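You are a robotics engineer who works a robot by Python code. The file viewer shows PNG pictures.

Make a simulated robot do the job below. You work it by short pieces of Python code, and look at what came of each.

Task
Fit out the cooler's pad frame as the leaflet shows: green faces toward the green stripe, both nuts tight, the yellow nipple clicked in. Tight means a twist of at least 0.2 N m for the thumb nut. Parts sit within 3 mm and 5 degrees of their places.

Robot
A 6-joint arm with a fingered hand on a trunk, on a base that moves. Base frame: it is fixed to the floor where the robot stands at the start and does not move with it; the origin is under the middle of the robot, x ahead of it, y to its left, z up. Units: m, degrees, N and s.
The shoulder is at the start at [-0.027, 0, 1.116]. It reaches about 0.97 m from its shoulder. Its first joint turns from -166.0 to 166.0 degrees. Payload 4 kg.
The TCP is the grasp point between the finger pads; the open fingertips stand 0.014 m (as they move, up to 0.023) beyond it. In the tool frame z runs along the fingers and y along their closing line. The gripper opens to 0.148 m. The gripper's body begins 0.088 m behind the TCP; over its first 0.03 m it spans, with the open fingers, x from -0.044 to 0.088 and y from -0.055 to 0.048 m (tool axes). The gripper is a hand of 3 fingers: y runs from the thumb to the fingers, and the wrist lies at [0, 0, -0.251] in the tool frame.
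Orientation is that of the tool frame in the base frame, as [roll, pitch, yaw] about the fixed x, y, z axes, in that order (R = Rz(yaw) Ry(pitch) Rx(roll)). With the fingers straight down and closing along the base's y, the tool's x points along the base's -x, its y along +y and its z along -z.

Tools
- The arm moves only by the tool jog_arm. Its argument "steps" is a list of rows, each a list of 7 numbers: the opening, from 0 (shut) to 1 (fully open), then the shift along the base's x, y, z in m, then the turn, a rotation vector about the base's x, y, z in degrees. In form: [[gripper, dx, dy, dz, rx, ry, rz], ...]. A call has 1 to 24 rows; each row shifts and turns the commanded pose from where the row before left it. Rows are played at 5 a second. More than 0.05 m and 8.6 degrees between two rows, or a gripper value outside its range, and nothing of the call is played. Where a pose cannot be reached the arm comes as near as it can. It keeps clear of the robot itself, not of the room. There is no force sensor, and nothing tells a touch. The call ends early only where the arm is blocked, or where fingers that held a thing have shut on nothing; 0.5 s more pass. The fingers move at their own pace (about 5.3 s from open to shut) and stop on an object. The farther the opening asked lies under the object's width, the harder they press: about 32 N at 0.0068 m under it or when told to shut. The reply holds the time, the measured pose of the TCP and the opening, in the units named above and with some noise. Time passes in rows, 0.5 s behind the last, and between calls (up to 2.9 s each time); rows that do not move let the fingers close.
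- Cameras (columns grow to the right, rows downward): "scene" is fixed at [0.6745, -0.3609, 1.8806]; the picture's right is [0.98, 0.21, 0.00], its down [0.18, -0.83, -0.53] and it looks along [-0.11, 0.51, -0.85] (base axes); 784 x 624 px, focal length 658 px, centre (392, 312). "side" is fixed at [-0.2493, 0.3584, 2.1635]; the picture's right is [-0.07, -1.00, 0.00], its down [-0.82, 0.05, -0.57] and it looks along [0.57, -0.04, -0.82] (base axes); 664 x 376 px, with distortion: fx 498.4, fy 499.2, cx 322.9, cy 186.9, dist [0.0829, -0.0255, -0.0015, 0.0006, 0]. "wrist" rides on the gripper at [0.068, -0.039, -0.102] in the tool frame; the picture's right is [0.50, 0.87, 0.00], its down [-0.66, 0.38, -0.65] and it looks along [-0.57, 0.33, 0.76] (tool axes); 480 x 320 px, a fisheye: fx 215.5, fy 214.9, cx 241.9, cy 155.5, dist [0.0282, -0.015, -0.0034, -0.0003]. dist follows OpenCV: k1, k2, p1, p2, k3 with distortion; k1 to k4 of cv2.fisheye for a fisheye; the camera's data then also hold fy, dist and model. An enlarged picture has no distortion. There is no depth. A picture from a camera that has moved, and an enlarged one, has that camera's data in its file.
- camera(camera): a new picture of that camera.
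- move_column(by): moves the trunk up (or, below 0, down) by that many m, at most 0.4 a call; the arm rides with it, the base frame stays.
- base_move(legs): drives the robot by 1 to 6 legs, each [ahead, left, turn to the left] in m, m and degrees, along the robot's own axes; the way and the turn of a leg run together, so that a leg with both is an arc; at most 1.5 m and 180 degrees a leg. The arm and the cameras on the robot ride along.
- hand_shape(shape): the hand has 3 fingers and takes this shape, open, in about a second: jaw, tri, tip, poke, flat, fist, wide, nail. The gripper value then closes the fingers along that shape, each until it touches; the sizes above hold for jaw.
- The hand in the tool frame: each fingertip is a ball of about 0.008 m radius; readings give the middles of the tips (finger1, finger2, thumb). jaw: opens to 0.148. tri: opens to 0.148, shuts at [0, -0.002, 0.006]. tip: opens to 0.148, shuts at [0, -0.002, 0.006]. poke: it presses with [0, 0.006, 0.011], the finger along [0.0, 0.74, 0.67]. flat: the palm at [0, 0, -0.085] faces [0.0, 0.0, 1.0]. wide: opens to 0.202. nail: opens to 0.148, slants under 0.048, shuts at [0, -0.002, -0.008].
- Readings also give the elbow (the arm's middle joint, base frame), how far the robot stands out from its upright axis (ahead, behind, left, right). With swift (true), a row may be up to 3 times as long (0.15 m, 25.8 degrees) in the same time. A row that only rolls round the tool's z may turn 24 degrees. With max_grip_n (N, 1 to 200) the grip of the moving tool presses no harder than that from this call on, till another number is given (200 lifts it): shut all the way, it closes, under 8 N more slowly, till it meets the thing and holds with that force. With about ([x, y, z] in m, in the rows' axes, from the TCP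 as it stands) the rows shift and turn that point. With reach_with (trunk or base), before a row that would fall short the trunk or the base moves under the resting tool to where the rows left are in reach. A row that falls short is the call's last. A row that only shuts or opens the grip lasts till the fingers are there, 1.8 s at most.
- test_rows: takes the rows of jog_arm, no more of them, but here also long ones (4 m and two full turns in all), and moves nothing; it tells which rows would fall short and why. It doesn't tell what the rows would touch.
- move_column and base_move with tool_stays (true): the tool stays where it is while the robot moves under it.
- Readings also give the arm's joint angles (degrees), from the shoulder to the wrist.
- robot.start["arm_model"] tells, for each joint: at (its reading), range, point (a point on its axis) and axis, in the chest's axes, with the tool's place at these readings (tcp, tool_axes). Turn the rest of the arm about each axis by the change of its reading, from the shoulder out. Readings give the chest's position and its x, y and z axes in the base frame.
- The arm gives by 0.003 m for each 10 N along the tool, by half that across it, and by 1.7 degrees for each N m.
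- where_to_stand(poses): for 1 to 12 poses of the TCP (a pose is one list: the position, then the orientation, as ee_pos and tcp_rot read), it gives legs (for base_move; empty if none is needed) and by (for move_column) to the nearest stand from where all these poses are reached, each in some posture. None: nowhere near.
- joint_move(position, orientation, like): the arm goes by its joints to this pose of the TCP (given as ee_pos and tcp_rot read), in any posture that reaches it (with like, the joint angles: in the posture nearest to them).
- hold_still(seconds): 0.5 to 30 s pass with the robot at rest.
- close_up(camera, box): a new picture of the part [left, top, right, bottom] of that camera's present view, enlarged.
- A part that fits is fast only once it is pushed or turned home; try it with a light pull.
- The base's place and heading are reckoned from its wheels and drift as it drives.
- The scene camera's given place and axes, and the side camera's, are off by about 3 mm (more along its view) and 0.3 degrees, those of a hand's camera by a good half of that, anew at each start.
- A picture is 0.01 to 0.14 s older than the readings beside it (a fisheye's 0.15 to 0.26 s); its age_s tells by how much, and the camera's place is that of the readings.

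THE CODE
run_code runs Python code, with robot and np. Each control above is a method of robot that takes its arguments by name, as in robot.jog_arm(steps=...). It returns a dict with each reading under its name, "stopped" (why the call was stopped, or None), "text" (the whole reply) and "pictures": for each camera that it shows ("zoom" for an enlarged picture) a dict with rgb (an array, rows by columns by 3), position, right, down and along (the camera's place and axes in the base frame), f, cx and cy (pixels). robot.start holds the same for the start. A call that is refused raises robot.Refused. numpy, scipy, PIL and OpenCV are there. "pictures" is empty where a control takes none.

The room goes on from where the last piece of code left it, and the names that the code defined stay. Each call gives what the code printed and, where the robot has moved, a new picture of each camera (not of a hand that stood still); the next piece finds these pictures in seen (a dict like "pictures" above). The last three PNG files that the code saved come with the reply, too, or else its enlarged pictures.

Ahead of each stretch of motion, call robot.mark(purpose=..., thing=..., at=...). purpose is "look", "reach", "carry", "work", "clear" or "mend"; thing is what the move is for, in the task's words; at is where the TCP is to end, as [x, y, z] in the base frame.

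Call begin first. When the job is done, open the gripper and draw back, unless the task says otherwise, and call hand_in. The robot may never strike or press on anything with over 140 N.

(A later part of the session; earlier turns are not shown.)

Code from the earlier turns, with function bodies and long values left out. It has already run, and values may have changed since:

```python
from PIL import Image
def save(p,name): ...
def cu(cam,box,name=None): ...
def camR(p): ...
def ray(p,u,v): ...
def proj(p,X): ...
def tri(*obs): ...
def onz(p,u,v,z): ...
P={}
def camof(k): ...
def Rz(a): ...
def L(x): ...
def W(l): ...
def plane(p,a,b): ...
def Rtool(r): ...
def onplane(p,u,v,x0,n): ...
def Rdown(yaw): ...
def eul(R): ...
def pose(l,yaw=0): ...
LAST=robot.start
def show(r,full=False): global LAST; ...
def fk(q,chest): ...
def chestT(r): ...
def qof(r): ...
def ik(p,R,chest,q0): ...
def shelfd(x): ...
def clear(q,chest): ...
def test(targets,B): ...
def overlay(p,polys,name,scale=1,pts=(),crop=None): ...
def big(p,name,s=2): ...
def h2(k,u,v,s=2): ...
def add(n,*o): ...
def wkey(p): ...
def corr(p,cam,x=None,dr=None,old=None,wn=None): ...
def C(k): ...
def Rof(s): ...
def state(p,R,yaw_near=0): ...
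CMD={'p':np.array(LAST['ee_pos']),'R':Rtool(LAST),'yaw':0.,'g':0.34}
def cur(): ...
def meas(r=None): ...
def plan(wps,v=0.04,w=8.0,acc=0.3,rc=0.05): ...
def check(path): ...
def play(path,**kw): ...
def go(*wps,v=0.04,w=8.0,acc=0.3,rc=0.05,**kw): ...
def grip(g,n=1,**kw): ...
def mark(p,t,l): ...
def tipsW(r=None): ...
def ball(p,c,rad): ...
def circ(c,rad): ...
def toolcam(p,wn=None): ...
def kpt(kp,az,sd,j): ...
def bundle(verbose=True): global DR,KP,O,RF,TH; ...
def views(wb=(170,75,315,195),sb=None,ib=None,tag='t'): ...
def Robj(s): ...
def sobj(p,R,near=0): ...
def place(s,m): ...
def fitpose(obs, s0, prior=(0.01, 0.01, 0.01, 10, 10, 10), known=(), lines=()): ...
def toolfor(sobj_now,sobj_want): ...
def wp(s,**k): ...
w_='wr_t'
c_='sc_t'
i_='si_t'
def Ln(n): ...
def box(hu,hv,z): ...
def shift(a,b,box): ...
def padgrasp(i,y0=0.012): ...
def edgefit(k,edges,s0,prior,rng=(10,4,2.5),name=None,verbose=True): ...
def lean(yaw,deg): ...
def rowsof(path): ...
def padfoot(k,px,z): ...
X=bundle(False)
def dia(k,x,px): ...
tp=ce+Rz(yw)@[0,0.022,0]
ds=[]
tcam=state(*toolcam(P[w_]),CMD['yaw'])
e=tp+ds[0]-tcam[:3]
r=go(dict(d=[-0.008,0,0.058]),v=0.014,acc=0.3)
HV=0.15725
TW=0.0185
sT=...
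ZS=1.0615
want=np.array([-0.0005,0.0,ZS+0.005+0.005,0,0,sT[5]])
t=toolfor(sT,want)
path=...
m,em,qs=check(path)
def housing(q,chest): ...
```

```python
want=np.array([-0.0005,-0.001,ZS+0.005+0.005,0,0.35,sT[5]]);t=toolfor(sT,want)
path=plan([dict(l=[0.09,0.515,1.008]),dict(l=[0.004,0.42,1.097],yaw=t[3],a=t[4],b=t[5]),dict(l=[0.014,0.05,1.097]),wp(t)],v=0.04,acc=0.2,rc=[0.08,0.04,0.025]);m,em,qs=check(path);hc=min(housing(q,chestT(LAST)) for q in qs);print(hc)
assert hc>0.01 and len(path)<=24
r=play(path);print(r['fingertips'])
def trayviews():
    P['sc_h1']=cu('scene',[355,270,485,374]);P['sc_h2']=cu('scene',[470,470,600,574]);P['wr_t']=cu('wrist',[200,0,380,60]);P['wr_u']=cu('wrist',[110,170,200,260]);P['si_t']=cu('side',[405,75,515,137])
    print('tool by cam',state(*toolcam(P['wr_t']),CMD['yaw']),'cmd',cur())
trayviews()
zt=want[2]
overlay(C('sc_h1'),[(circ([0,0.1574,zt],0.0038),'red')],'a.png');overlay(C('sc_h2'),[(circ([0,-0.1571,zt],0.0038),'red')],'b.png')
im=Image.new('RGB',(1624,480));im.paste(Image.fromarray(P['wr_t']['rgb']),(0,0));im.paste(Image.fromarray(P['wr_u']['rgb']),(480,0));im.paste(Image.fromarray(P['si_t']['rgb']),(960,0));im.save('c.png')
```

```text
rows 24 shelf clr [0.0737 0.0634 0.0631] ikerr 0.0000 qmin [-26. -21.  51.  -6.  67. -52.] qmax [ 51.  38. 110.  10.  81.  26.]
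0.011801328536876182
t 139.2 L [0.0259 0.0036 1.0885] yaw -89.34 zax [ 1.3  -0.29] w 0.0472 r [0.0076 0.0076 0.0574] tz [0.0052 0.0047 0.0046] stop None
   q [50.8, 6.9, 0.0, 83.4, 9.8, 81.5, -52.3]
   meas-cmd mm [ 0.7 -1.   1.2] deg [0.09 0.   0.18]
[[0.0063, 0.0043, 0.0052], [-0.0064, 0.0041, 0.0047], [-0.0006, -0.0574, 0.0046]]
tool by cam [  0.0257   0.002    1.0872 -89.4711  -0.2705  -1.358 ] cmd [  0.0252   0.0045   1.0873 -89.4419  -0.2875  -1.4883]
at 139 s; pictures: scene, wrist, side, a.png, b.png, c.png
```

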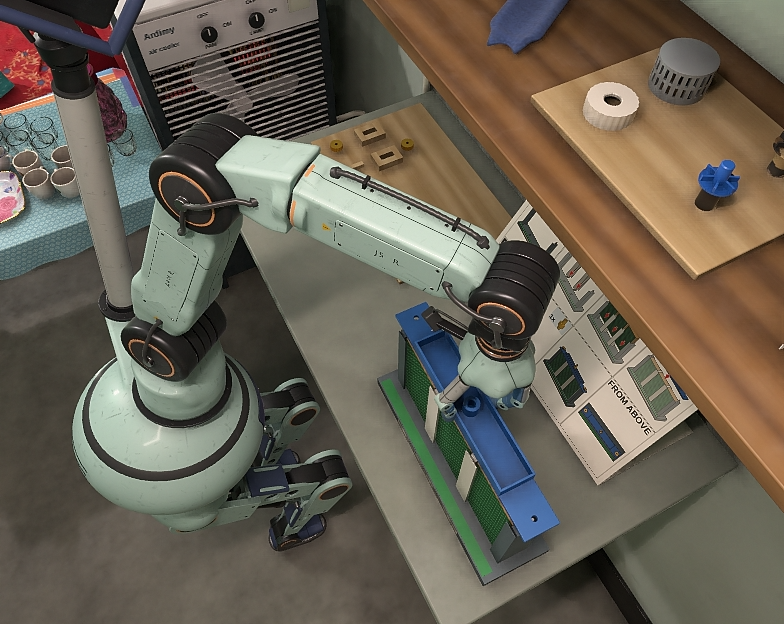

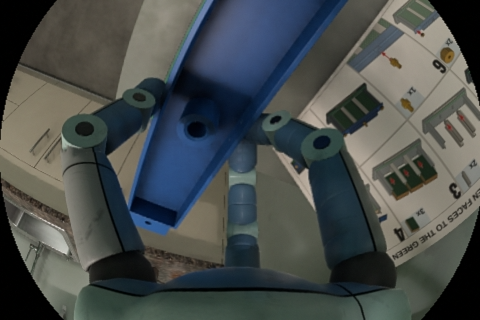

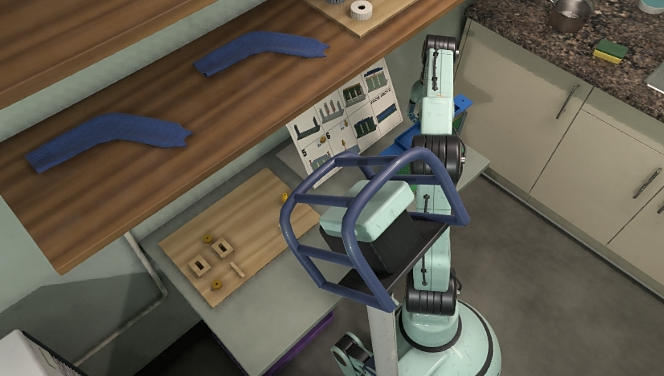

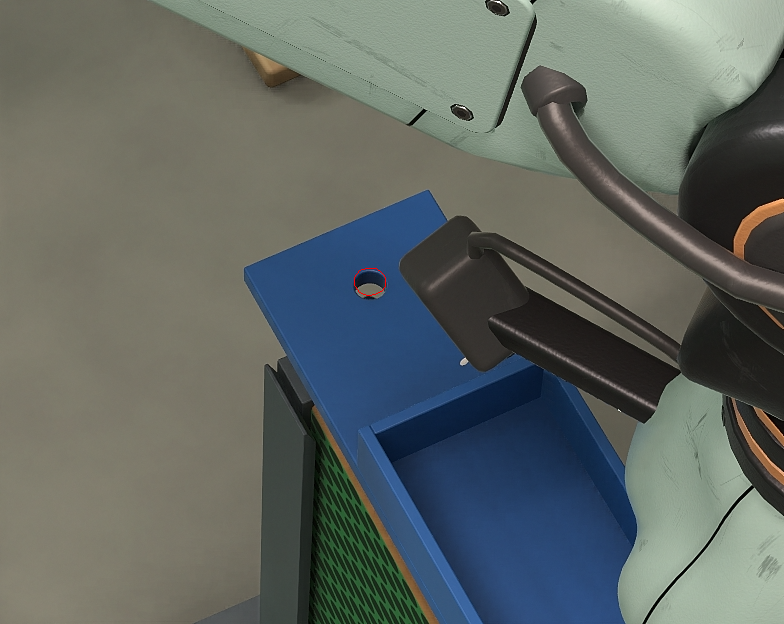

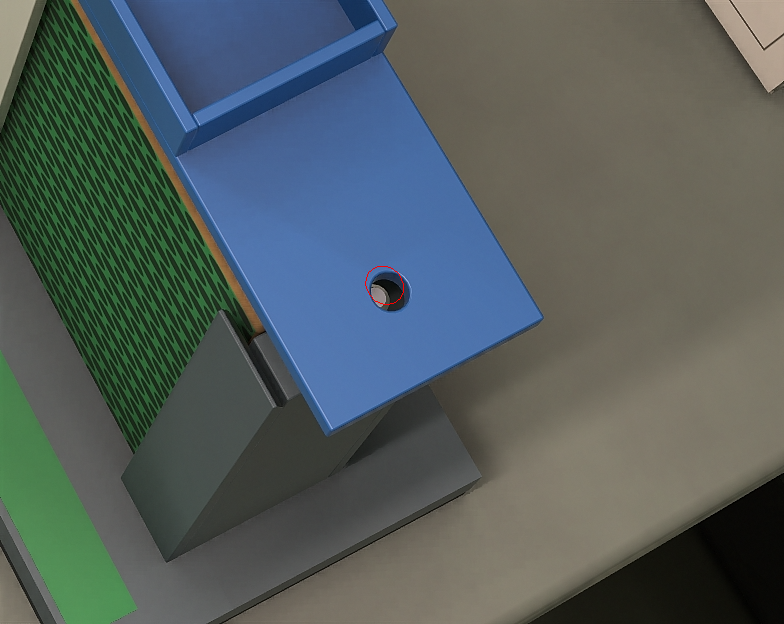

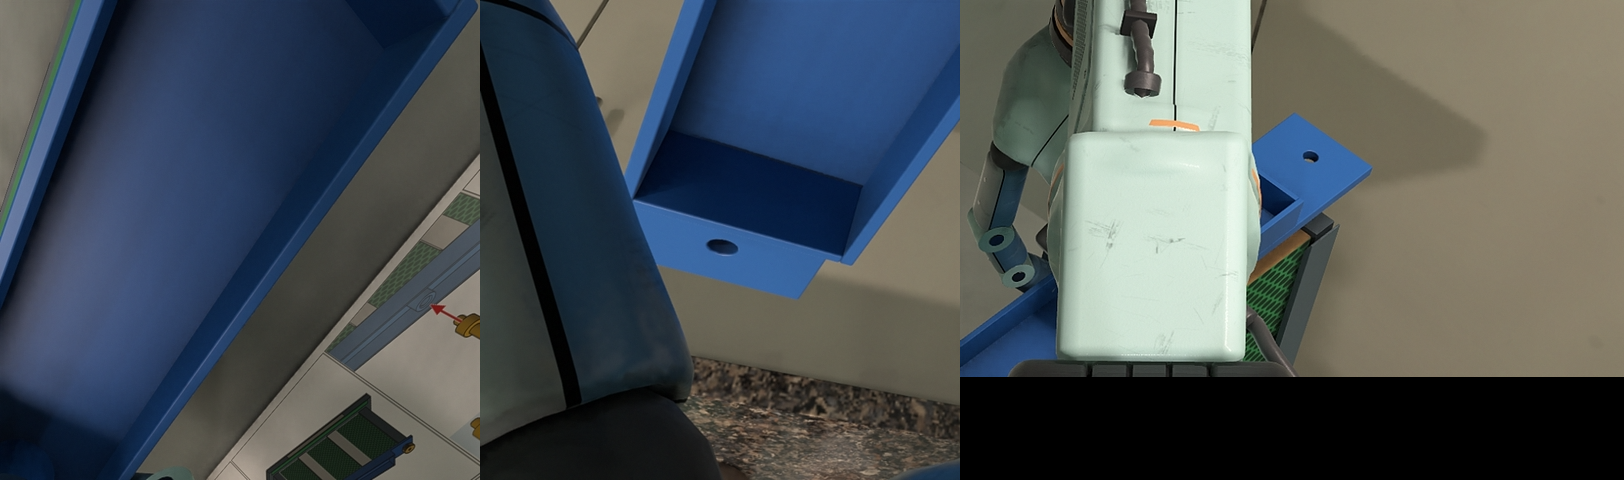

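```python
sT=fitpose([((0,HV,0),('sc_h1',370,284.5)),((-.025,.175,0),('sc_h1',244,268.5)),((.025,.175,0),('sc_h1',429.5,189)),((0,-HV,0),('sc_h2',389.7,290)),((-.025,-.175,0),('sc_h2',330,432)),((.025,-.175,0),('sc_h2',544,317)),
((0,-HV,0),('si_t',350.5,157)),((.025,-.175,0),('si_t',335,112.5)),((-.025,-.175,0),('si_t',413,166))],want)
print([L(x) for x in place(sT,[(0,HV,0),(0,-HV,0)])])
```

```text
pose [-0.0005 -0.0016  1.0731  0.1028 -0.0238 -1.0536] sd [0.0001 0.0001 0.0002 0.0405 0.0873 0.5429] 
 wn [0. 0. 0.] [0. 0. 0.] 
 res [ 0.4  0.6 -0.4 -0.6 -0.1  0.1  0.1  1.5  0.1 -1.6  0.2 -0.2  0.5 -0.4 -0.4 -0.3  0.3  1. ]
[array([-0.0008,  0.1557,  1.073 ]), array([-0.0003, -0.1588,  1.0732])]
at 139 s; pictures: none, as the robot has not moved
```

```python
REF={k:P[k] for k in ['sc_h1','sc_h2','si_t']}
TP_=[((-.025,.175,0),('sc_h1',244,268.5)),((.025,.175,0),('sc_h1',429.5,189)),((-.025,-.175,0),('sc_h2',330,432)),((.025,-.175,0),('sc_h2',544,317)),((.025,-.175,0),('si_t',335,112.5)),((-.025,-.175,0),('si_t',413,166))]
def trayfit(s0):
    trayviews();ob=[]
    for m,(k,u,v) in TP_:
        sh=shift(REF[k],P[k],(int(u)-16,int(v)-16,int(u)+16,int(v)+16));ob.append((m,(k,u+sh[0],v+sh[1])))
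    s=fitpose(ob,s0);print([L(x) for x in place(s,[(0,HV,0),(0,-HV,0)])])
    im=Image.new('RGB',(1200,600))
    for j,(k,vv) in enumerate([('sc_h1',HV),('sc_h2',-HV)]):
        u,v=proj(C(k),place(s,[(0,vv,0)]))[0].astype(int);im.paste(Image.fromarray(P[k]['rgb']).crop((u-150,v-150,u+150,v+150)).resize((600,600),Image.LANCZOS),(600*j,0))
    im.save('a.png');big(P['si_t'],'b.png',1.5);return s
r=go(dict(d=[0.0004,0.0013,-0.005]),v=0.004,acc=0.5)
sT=trayfit(sT)
```

```text
rows 3 shelf clr [0.0755 0.0655 0.0653] ikerr 0.0000 qmin [ 51.   6.  84.  10.  80. -52.] qmax [ 51.   6.  85.  10.  81. -52.]
t 140.1 L [0.0264 0.0028 1.0836] yaw -89.34 zax [ 1.4  -0.28] w 0.0469 r [0.0071 0.0076 0.0574] tz [0.0059 0.0047 0.0046] stop None
   q [50.6, 6.9, 0.0, 84.1, 9.7, 80.7, -52.2]
   meas-cmd mm [ 0.8 -3.1  1.3] deg [0.1  0.   0.08]
tool by cam [  0.0267   0.002    1.0841 -89.4668  -0.3805  -1.3493] cmd [  0.0256   0.0058   1.0823 -89.4419  -0.2875  -1.4883]
pose [-0.0003 -0.0014  1.0688  0.1654 -0.6053 -0.6159] sd [0.0001 0.0001 0.0003 0.0478 0.1017 0.539 ] 
 wn [0. 0. 0.] [0. 0. 0.] 
 res [-0.4 -0.7  0.1  0.7  0.5 -0.9  0.5  0.4  0.3 -0.5  0.3  1.1]
[array([-0.0007,  0.1559,  1.0671]), array([ 0.0001, -0.1586,  1.0704])]
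at 140 s; pictures: scene, wrist, side, a.png, b.png
```

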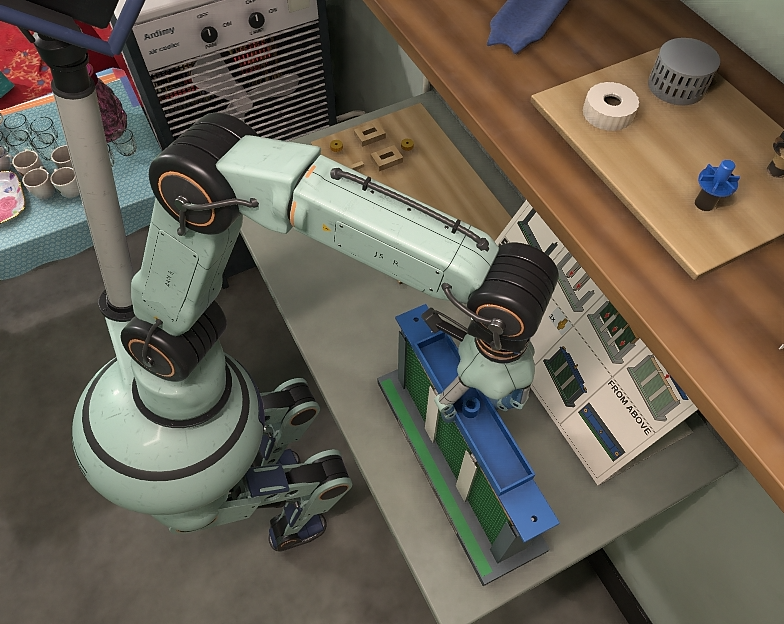

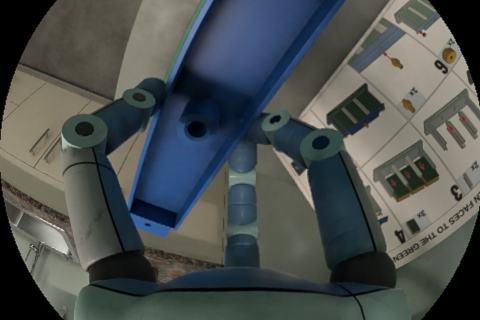

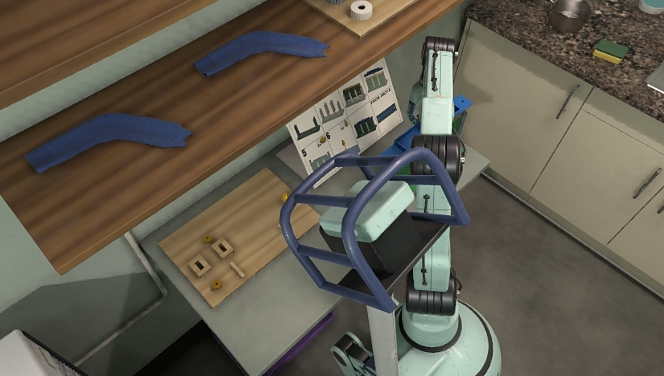

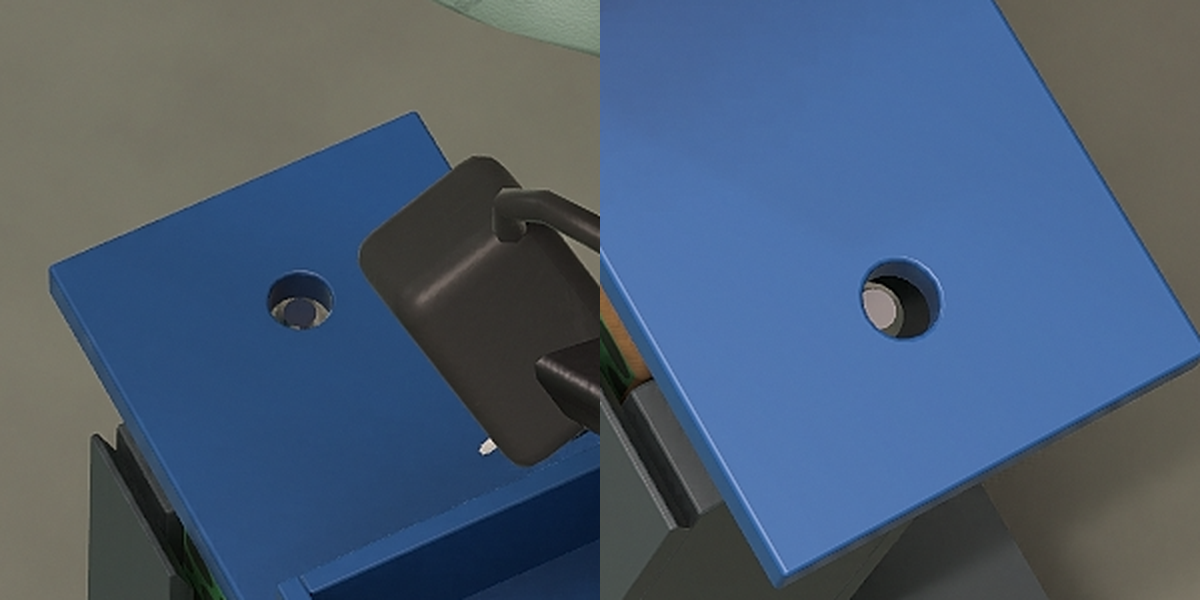

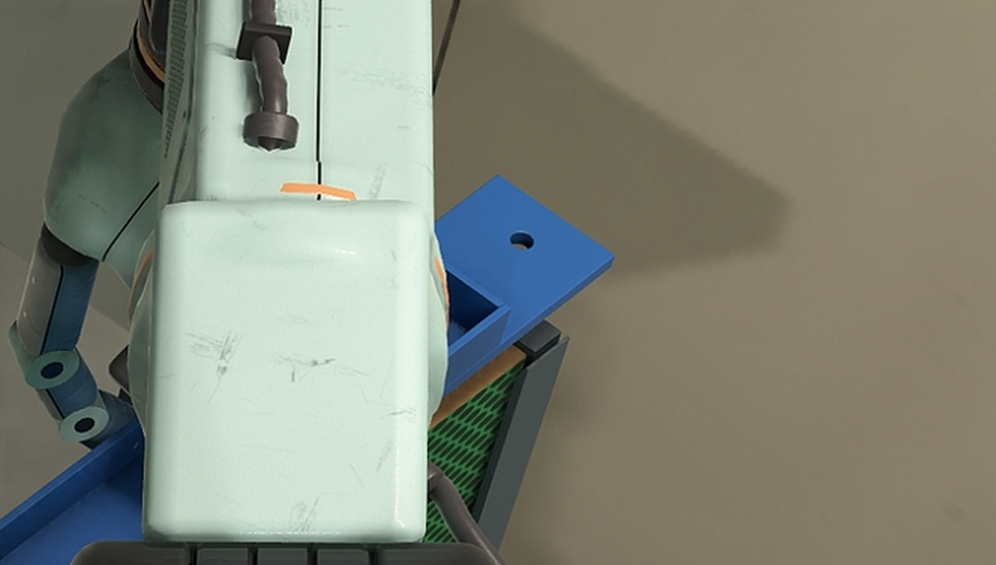

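```python
r=go(dict(d=[0.0002,0.0013,-0.0005]),dict(d=[0,0,-0.0075]),v=0.0025,acc=0.5,rc=0.0003)
sT=trayfit(sT)
```

```text
rows 5 shelf clr [0.077  0.0676 0.0674] ikerr 0.0000 qmin [ 50.   6.  85.  10.  79. -52.] qmax [ 51.   6.  87.  10.  80. -52.]
t 141.4 L [0.0265 0.0047 1.0739] yaw -89.34 zax [ 1.4  -0.28] w 0.0469 r [0.0071 0.0076 0.0574] tz [0.0059 0.0047 0.0046] stop None
   q [50.3, 6.8, 0.0, 85.7, 9.7, 79.1, -52.1]
   meas-cmd mm [ 0.7 -2.4 -0.4] deg [0.1  0.   0.08]
tool by cam [  0.0275   0.0044   1.0739 -89.4595  -0.4156  -1.3968] cmd [  0.0258   0.0071   1.0743 -89.4419  -0.2875  -1.4883]
pose [-0.      0.0003  1.0596  0.1682 -1.0313 -1.0666] sd [0.0001 0.0001 0.0003 0.0475 0.1015 0.546 ] 
 wn [0. 0. 0.] [0. 0. 0.] 
 res [-0.4 -0.3  0.3  0.3  0.1 -0.7  0.5  0.4 -0.3 -0.4  0.7  0.8]
[array([-0.0005,  0.1575,  1.0568]), array([ 0.0004, -0.157 ,  1.0624])]
at 141 s; pictures: scene, wrist, side, a.png, b.png
```

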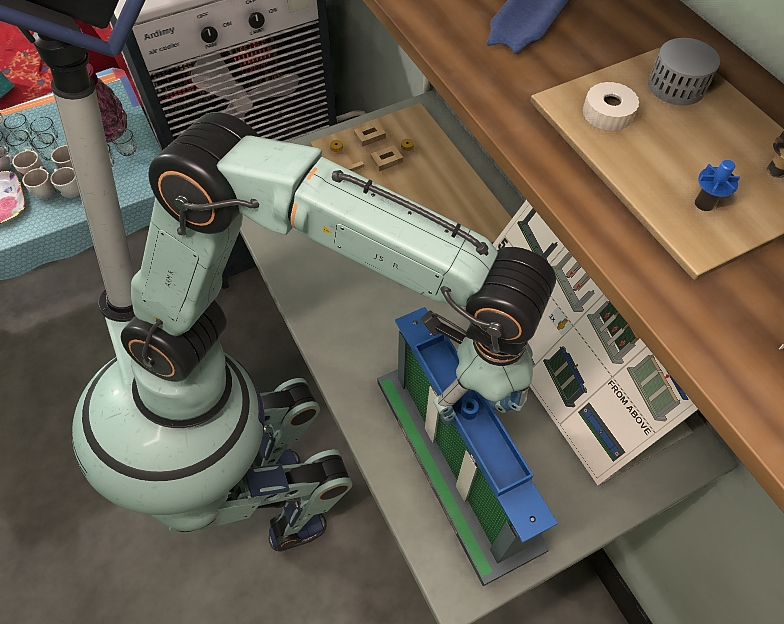

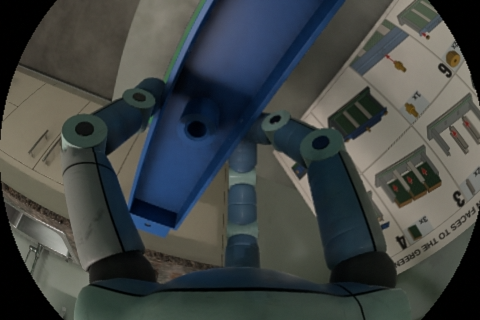

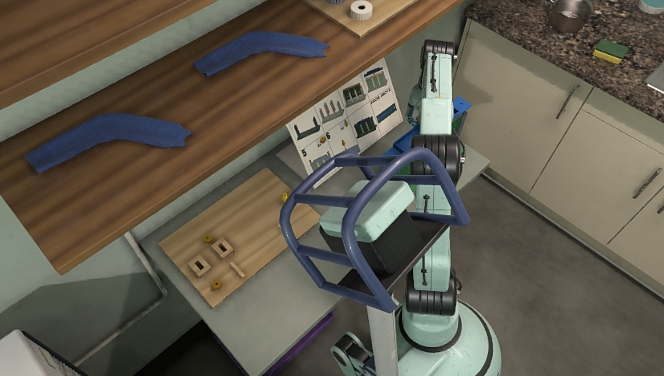

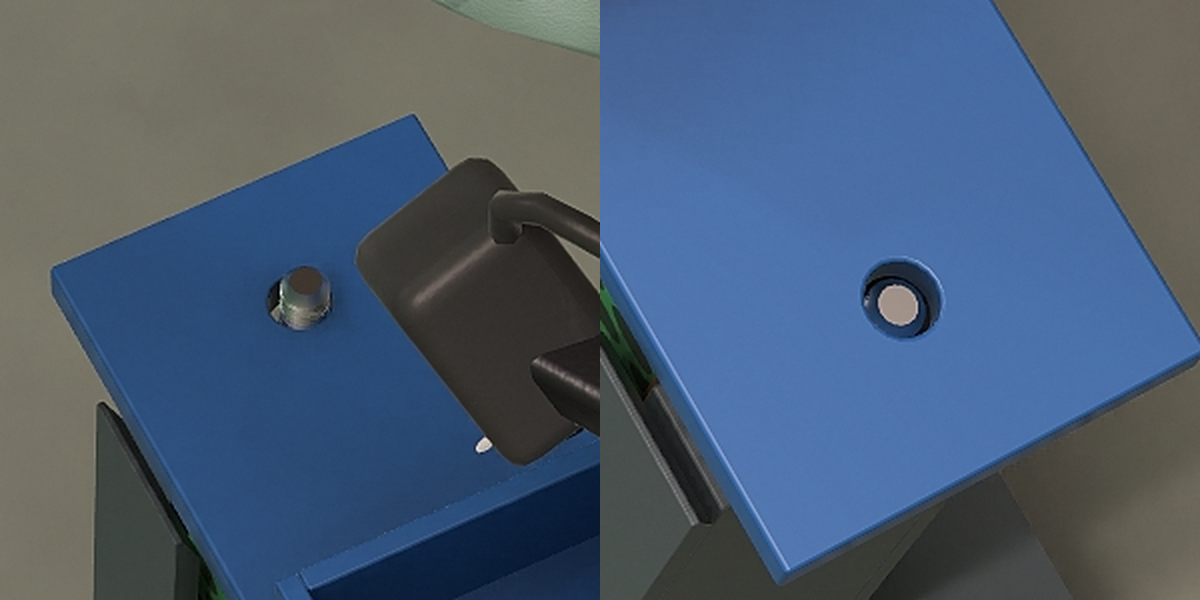

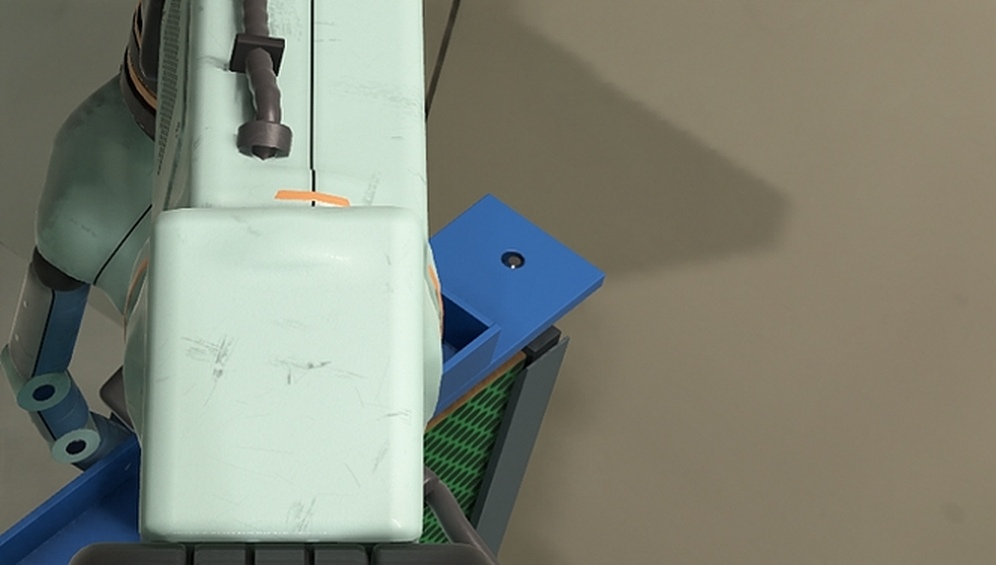

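```python
r=go(dict(d=[0,0,-0.0178]),v=0.005,acc=0.4)
sT=trayfit(sT)
assert abs(sT[2]-1.044)<0.002 and abs(sT[4])<0.5
mark('clear','blue top tray',[0.012,0.005,1.098])
r=grip(0.75,1);print(r['fingertips'])
sT=trayfit(sT)
P['sc_nuts']=cu('scene',[305,105,435,209],'c.png')
```

```text
rows 6 shelf clr [0.0816 0.0737 0.0735] ikerr 0.0000 qmin [ 50.   6.  87.  10.  76. -52.] qmax [ 50.   7.  89.  10.  79. -52.]
t 142.9 L [0.0274 0.0053 1.0597] yaw -89.34 zax [ 1.21 -0.49] w 0.0462 r [0.0071 0.0076 0.0574] tz [0.0059 0.0047 0.0046] stop None
   q [49.9, 7.1, 0.0, 87.8, 9.5, 76.9, -52.0]
   meas-cmd mm [ 1.6 -1.8  3.2] deg [ 0.1  -0.2   0.28]
tool by cam [  0.0256   0.0047   1.059  -89.5305  -0.5566  -1.1429] cmd [  0.0258   0.0071   1.0565 -89.4419  -0.2875  -1.4883]
pose [-0.0005  0.0006  1.0455  0.1493 -0.0614  0.1011] sd [0.0001 0.0001 0.0003 0.0487 0.1058 0.5493] 
 wn [0. 0. 0.] [0. 0. 0.] 
 res [-0.3 -0.7  0.   0.6  0.4 -0.9  0.4  0.6  0.2 -0.6  0.3  1. ]
[array([-0.0009,  0.1579,  1.0453]), array([-0.0001, -0.1566,  1.0457])]
t 144.4 L [0.0266 0.005  1.0574] yaw -89.34 zax [ 1.3  -0.29] w 0.1172 r [0.0641 0.0633 0.0717] tz [0.0052 0.0059 0.0056] stop None
   q [50.0, 7.1, 0.0, 88.3, 9.8, 76.4, -52.3]
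   meas-cmd mm [ 0.8 -2.1  0.9] deg [0.09 0.   0.18]
[[0.0555, 0.032, 0.0052], [-0.0546, 0.0321, 0.0059], [-0.0006, -0.0717, 0.0056]]
tool by cam [  0.0249   0.0046   1.0572 -89.5125  -0.3266  -1.3255] cmd [  0.0258   0.0071   1.0565 -89.4419  -0.2875  -1.4883]
pose [-0.001   0.0005  1.0455 -0.0219 -0.0867  0.2978] sd [0.0001 0.0001 0.0003 0.0487 0.1055 0.5476] 
 wn [0. 0. 0.] [0. 0. 0.] 
 res [-0.2 -0.6 -0.1  0.5  0.3 -1.2  0.6  0.8  0.2 -0.5  0.3  1.1]
[array([-0.0009,  0.1578,  1.0453]), array([-0.0011, -0.1567,  1.0457])]
at 144 s; pictures: scene, wrist, side, a.png, b.png, c.png
```

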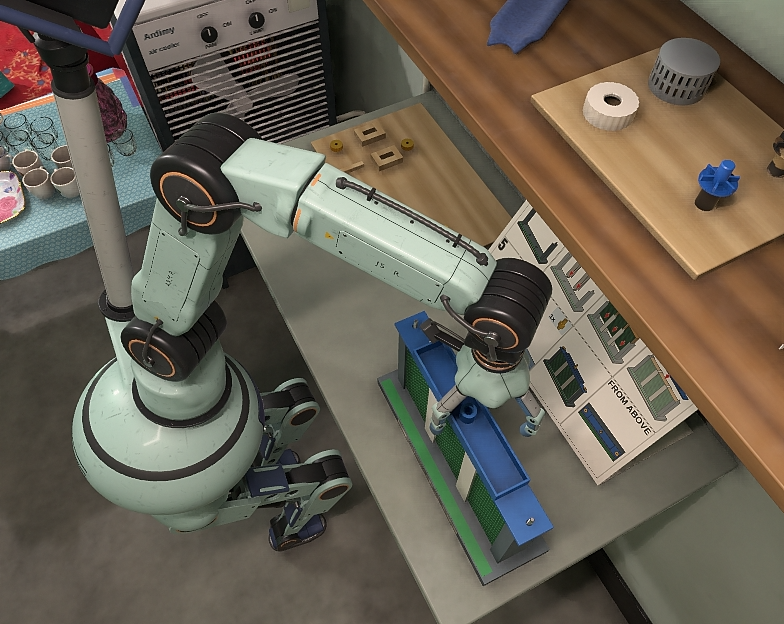

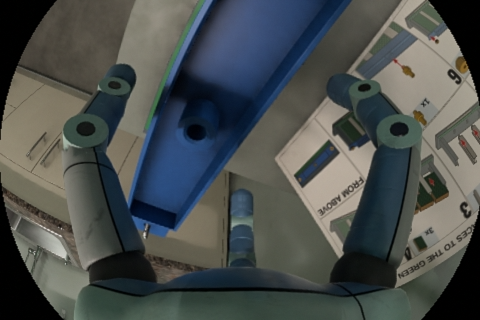

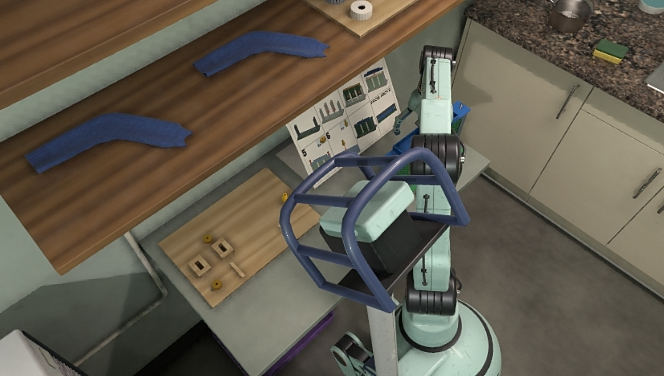

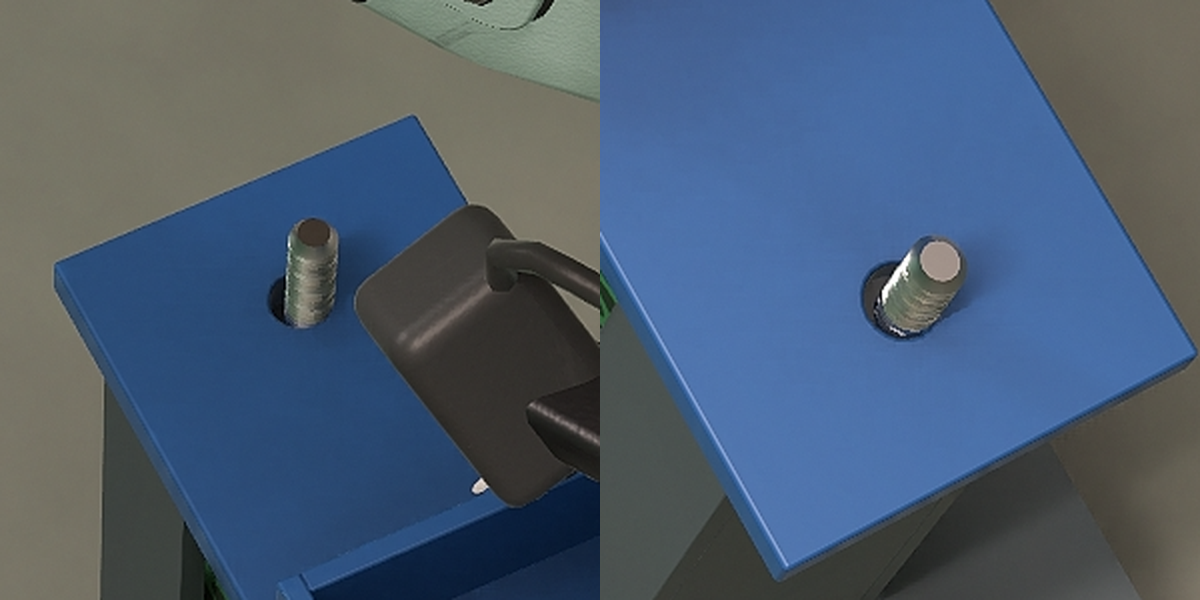

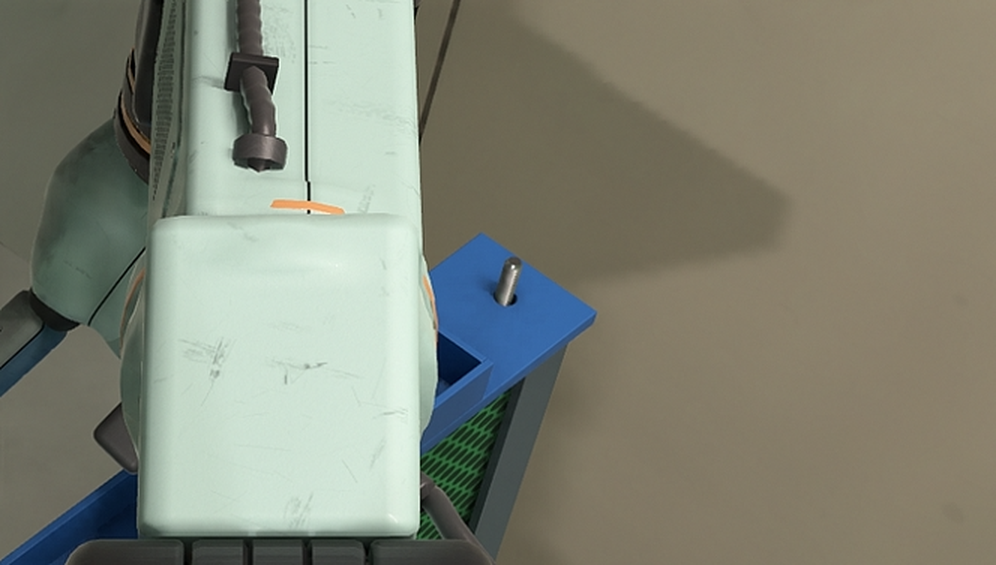

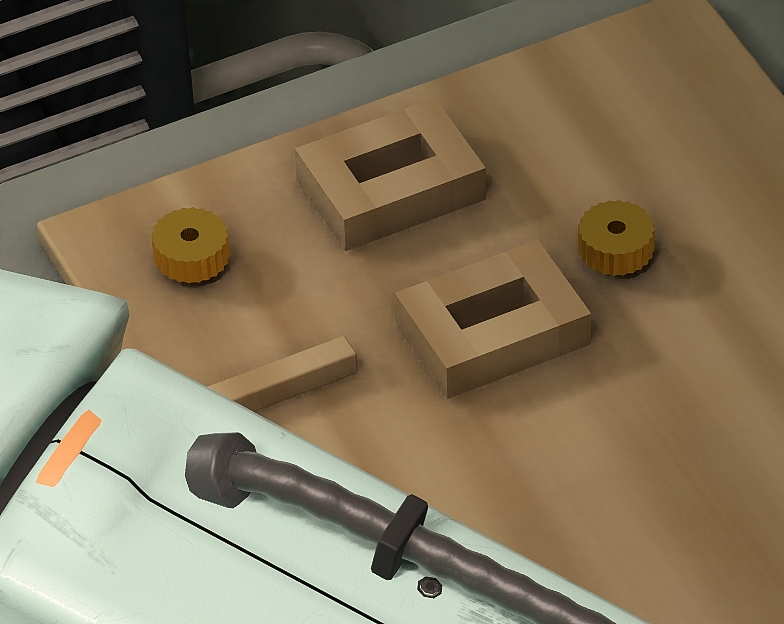

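```python
n1=Ln('nut1');sTray=sT.copy()
mark('reach','first thumb nut',[n1[0],n1[1],0.8855])
r=robot.hand_shape(shape='tri');show(r);CMD['g']=1.0
path=plan([dict(l=[0.01,0.008,1.098]),dict(l=[-0.012,0.24,1.098],yaw=-45,a=0,b=0,g=0.6),dict(l=[0.04,0.52,1.01],yaw=5,g=0.31),dict(l=[n1[0]-0.0008,n1[1]+0.002,0.945],yaw=38),dict(z=0.905)],v=0.046,w=8.3,acc=0.25,rc=[0.02,0.06,0.08,0.03]);m,em,qs=check(path);hc=min(housing(q,chestT(LAST)) for q in qs);print(hc)
assert hc>0.01 and len(path)<=24
r=play(path);print(r['fingertips'])
views(wb=(170,60,315,195),sb=[275,85,405,189],ib=[160,245,270,307])
```

```text
t 145.3 L [0.0266 0.005  1.0574] yaw -89.34 zax [ 1.3  -0.29] w 0.146 r [0.0817 0.0821 0.0818] tz [0.0061 0.0059 0.0062] stop None
   q [50.0, 7.1, 0.0, 88.3, 9.8, 76.4, -52.3]
rows 21 shelf clr [0.0847 0.074  0.0739] ikerr 0.0000 qmin [-45. -20.  83.  -9.  62. -80.] qmax [ 52.  26. 114.  10.  81. -53.]
0.02085929129629431
t 149.9 L [0.097  0.7085 0.9055] yaw 37.95 zax [-0.3  -0.11] w 0.044 r [0.0308 0.0308 0.0306] tz [0.0055 0.0061 0.0057] stop None
   q [-44.5, 25.5, 0.0, 84.4, -9.0, 62.5, -80.1]
   meas-cmd mm [ 0.4 -3.2  0.5] deg [-0.05 -0.11  0.3 ]
[[0.0267, 0.0153, 0.0055], [-0.0264, 0.0159, 0.0061], [-0.0002, -0.0306, 0.0057]]
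tool by cam [ 0.0954  0.709   0.9066 37.9797 -0.3138  0.305 ] cmd [ 0.0965  0.7117  0.905  38.      0.      0.    ]
at 150 s; pictures: scene, wrist, side, a.png, b.png, c.png
```

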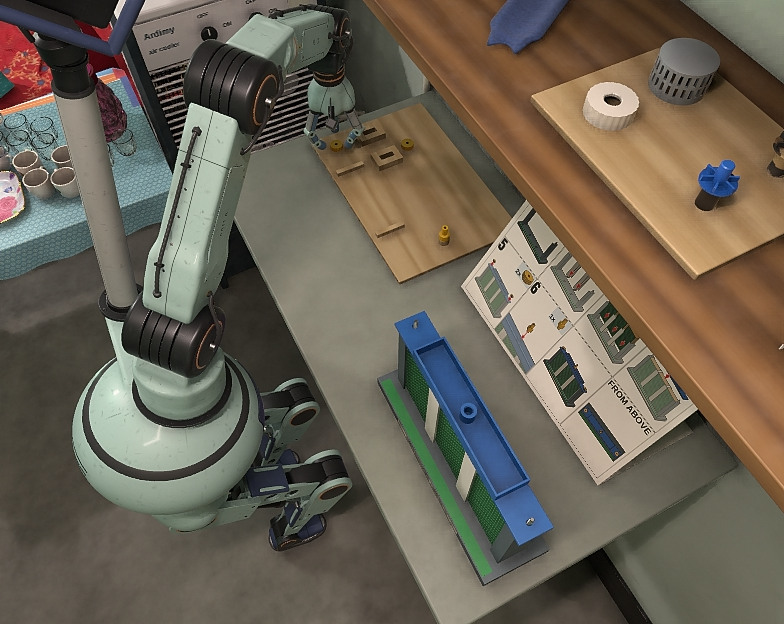

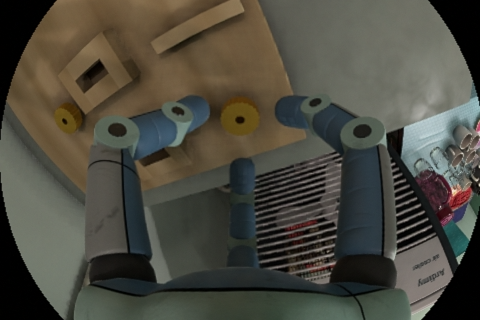

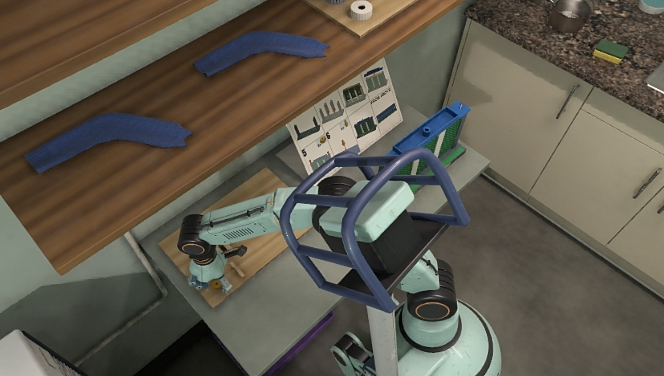

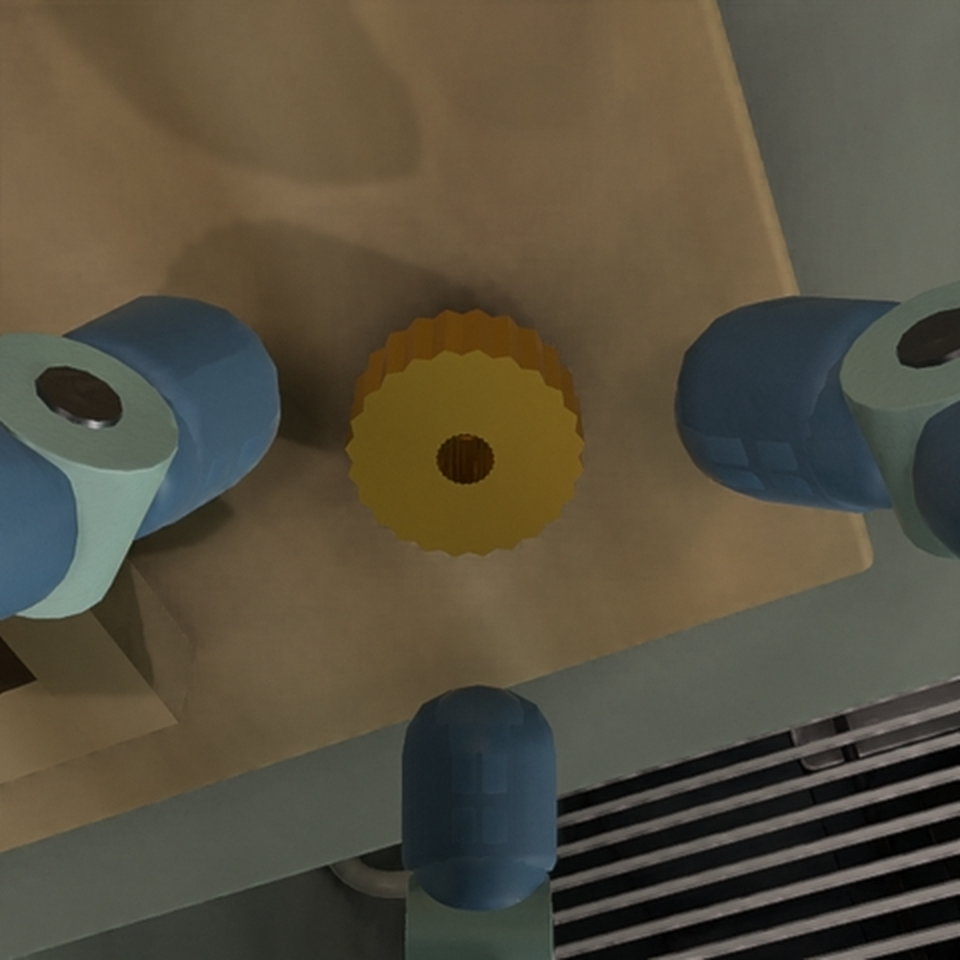

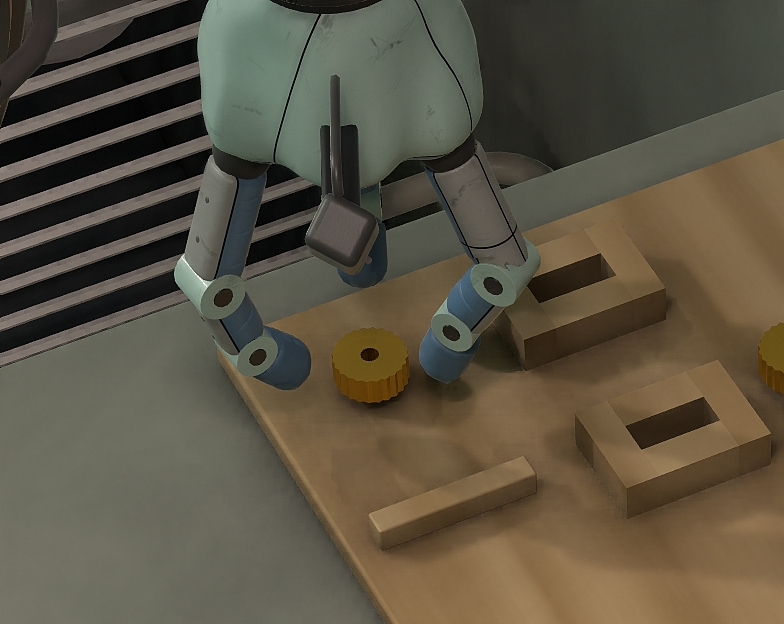

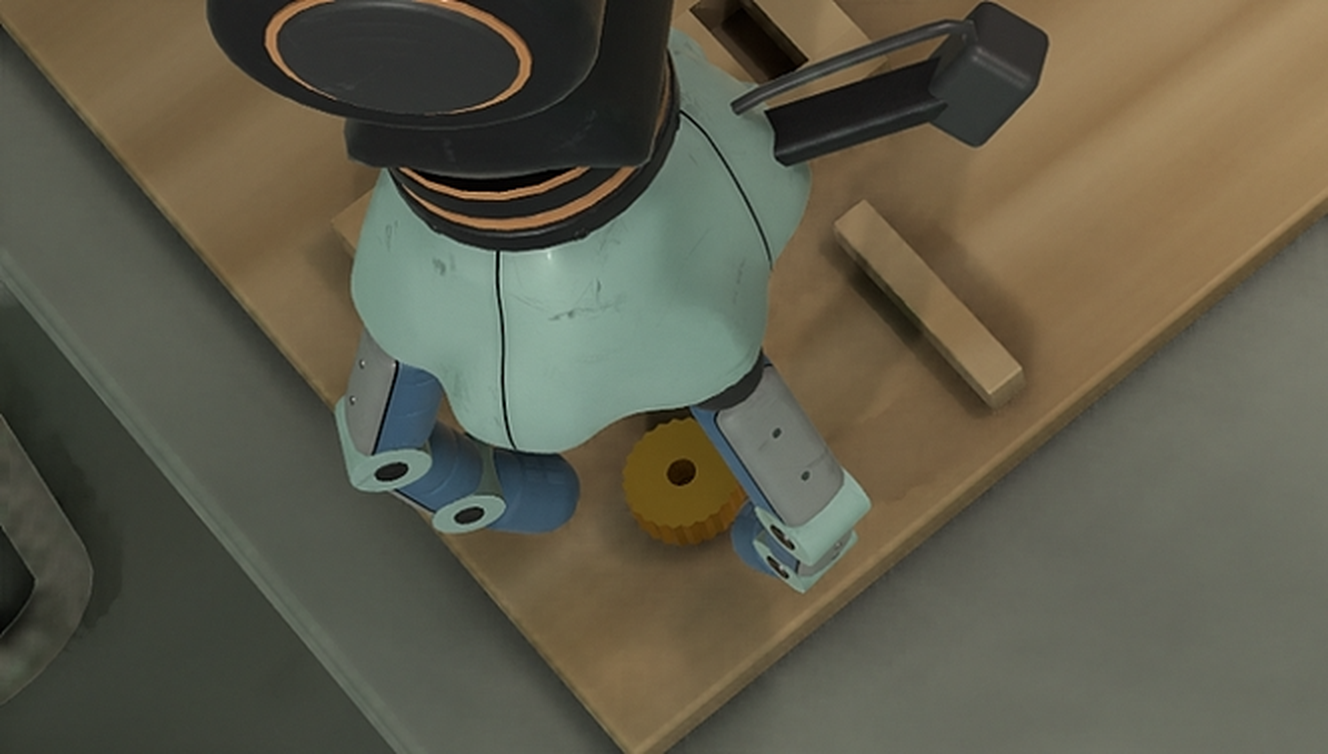

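```python
def toolray(k,u,v):
    q=corr(P[k],'wrist',wn=np.zeros(6));o,d=ray(q,u,v);tp_,tR=toolcam(P[k]);return (o-tp_)@tR,d@tR
def toolz(k,u,v,z):
    o,d=toolray(k,u,v);return o+d*(z-o[2])/d[2]
for z in (0.021,0.023,0.025):
    c0=toolz(*h2(w_,465.5,459),z);l0=toolz(*h2(w_,345,455),z);r0=toolz(*h2(w_,586,455),z);e0=toolz(*h2(w_,466,350),z)
    o,d=toolray(*h2(w_,466,309));tt=np.linalg.norm(e0[:2]-o[:2])/np.linalg.norm(d[:2]);print(z,c0,np.linalg.norm(l0-r0),'knurl h',(o+d*tt)[2]-z)
print('dia scene',dia(c_,X['nut1'],78.5))
P['wr_n1']=P[w_];P['sc_n1']=P[c_]
kT=tri((C(w_),*h2('',79,397)[1:]),(C(c_),451,332.5));print(L(kT[0]),kT[1],(kT[0]-toolcam(P[w_])[0])@toolcam(P[w_])[1])
print(L(onz(C(w_),*h2('',465.5,459)[1:],n1[2]))-n1)
a=cu('wrist',[45,95,95,140]);big(a,'a.png')
Image.fromarray(P['wr_s1']['rgb']).crop((280,355,360,415)).resize((800,600),Image.BICUBIC).save('b.png')
```

```text
0.021 [ 0.0006 -0.0023  0.021 ] 0.026311010301572037 knurl h 0.009640418815049682
0.023 [-0.0005 -0.0017  0.023 ] 0.026742370822190453 knurl h 0.009798470369565278
0.025 [-0.0015 -0.0011  0.025 ] 0.027173731342808843 knurl h 0.00995652192408087
dia scene 0.027588101877245134
[0.1138 0.6721 0.9192] [0.0001 0.0001] [ 0.0083 -0.0405 -0.0124]
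[-0.0005 -0.0015  0.    ]
at 150 s; pictures: a.png, b.png
```

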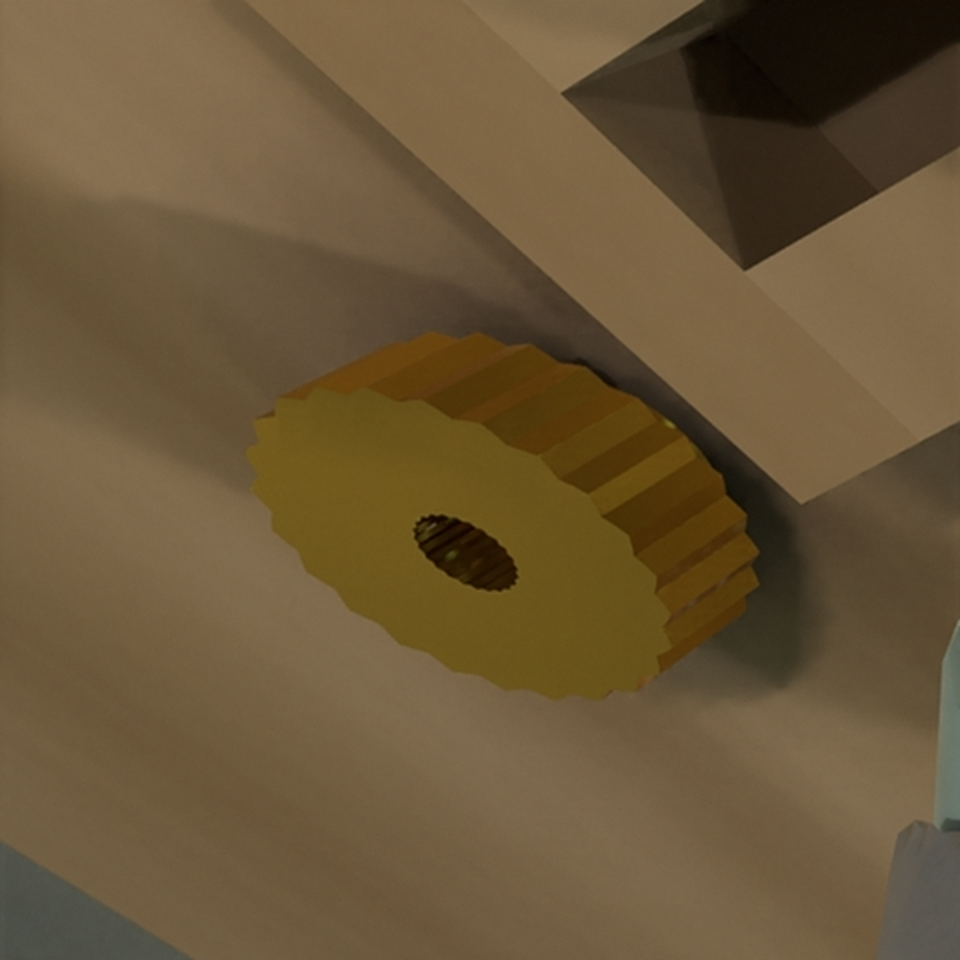

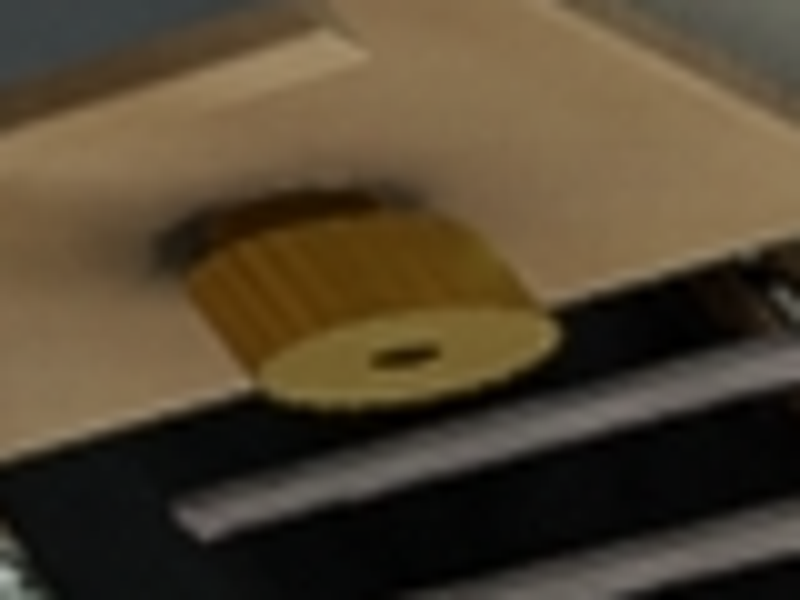

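```python
r=go(dict(d=[0.001,-0.0003,-0.0205],g=0.26),v=0.008,acc=0.4)
r=grip(0,2,max_grip_n=6);print(r['fingertips'])
views(wb=(170,80,315,215),sb=[275,90,405,194],ib=[160,245,270,307])
```

```text
rows 5 shelf clr [0.1461 0.2217 0.2214] ikerr 0.0000 qmin [-45.  26.  85.  -9.  59. -80.] qmax [-44.  27.  86.  -9.  62. -80.]
t 151.2 L [0.0988 0.7092 0.8861] yaw 37.95 zax [-0.3  -0.11] w 0.0383 r [0.0256 0.0259 0.0269] tz [0.0052 0.0045 0.0052] stop None
   q [-44.1, 27.0, 0.0, 85.5, -9.1, 60.0, -80.0]
   meas-cmd mm [ 1.3 -2.2  1.6] deg [-0.05 -0.11  0.3 ]
t 152.5 L [0.0987 0.7091 0.8859] yaw 37.95 zax [-0.24 -0.18] w 0.0229 r [0.0209 0.02   0.0182] tz [0.0054 0.0071 0.0061] stop None
   q [-44.1, 26.9, 0.0, 85.6, -9.1, 59.9, -80.0]
   meas-cmd mm [ 1.2 -2.3  1.4] deg [-0.05 -0.18  0.24]
[[0.0181, 0.0105, 0.0054], [-0.0174, 0.0099, 0.0071], [-0.0003, -0.0182, 0.0061]]
tool by cam [ 0.0975  0.711   0.8844 38.0161 -0.1349  0.1925] cmd [ 0.0975  0.7114  0.8845 38.      0.      0.    ]
at 153 s; pictures: scene, wrist, side, a.png, b.png, c.png
```

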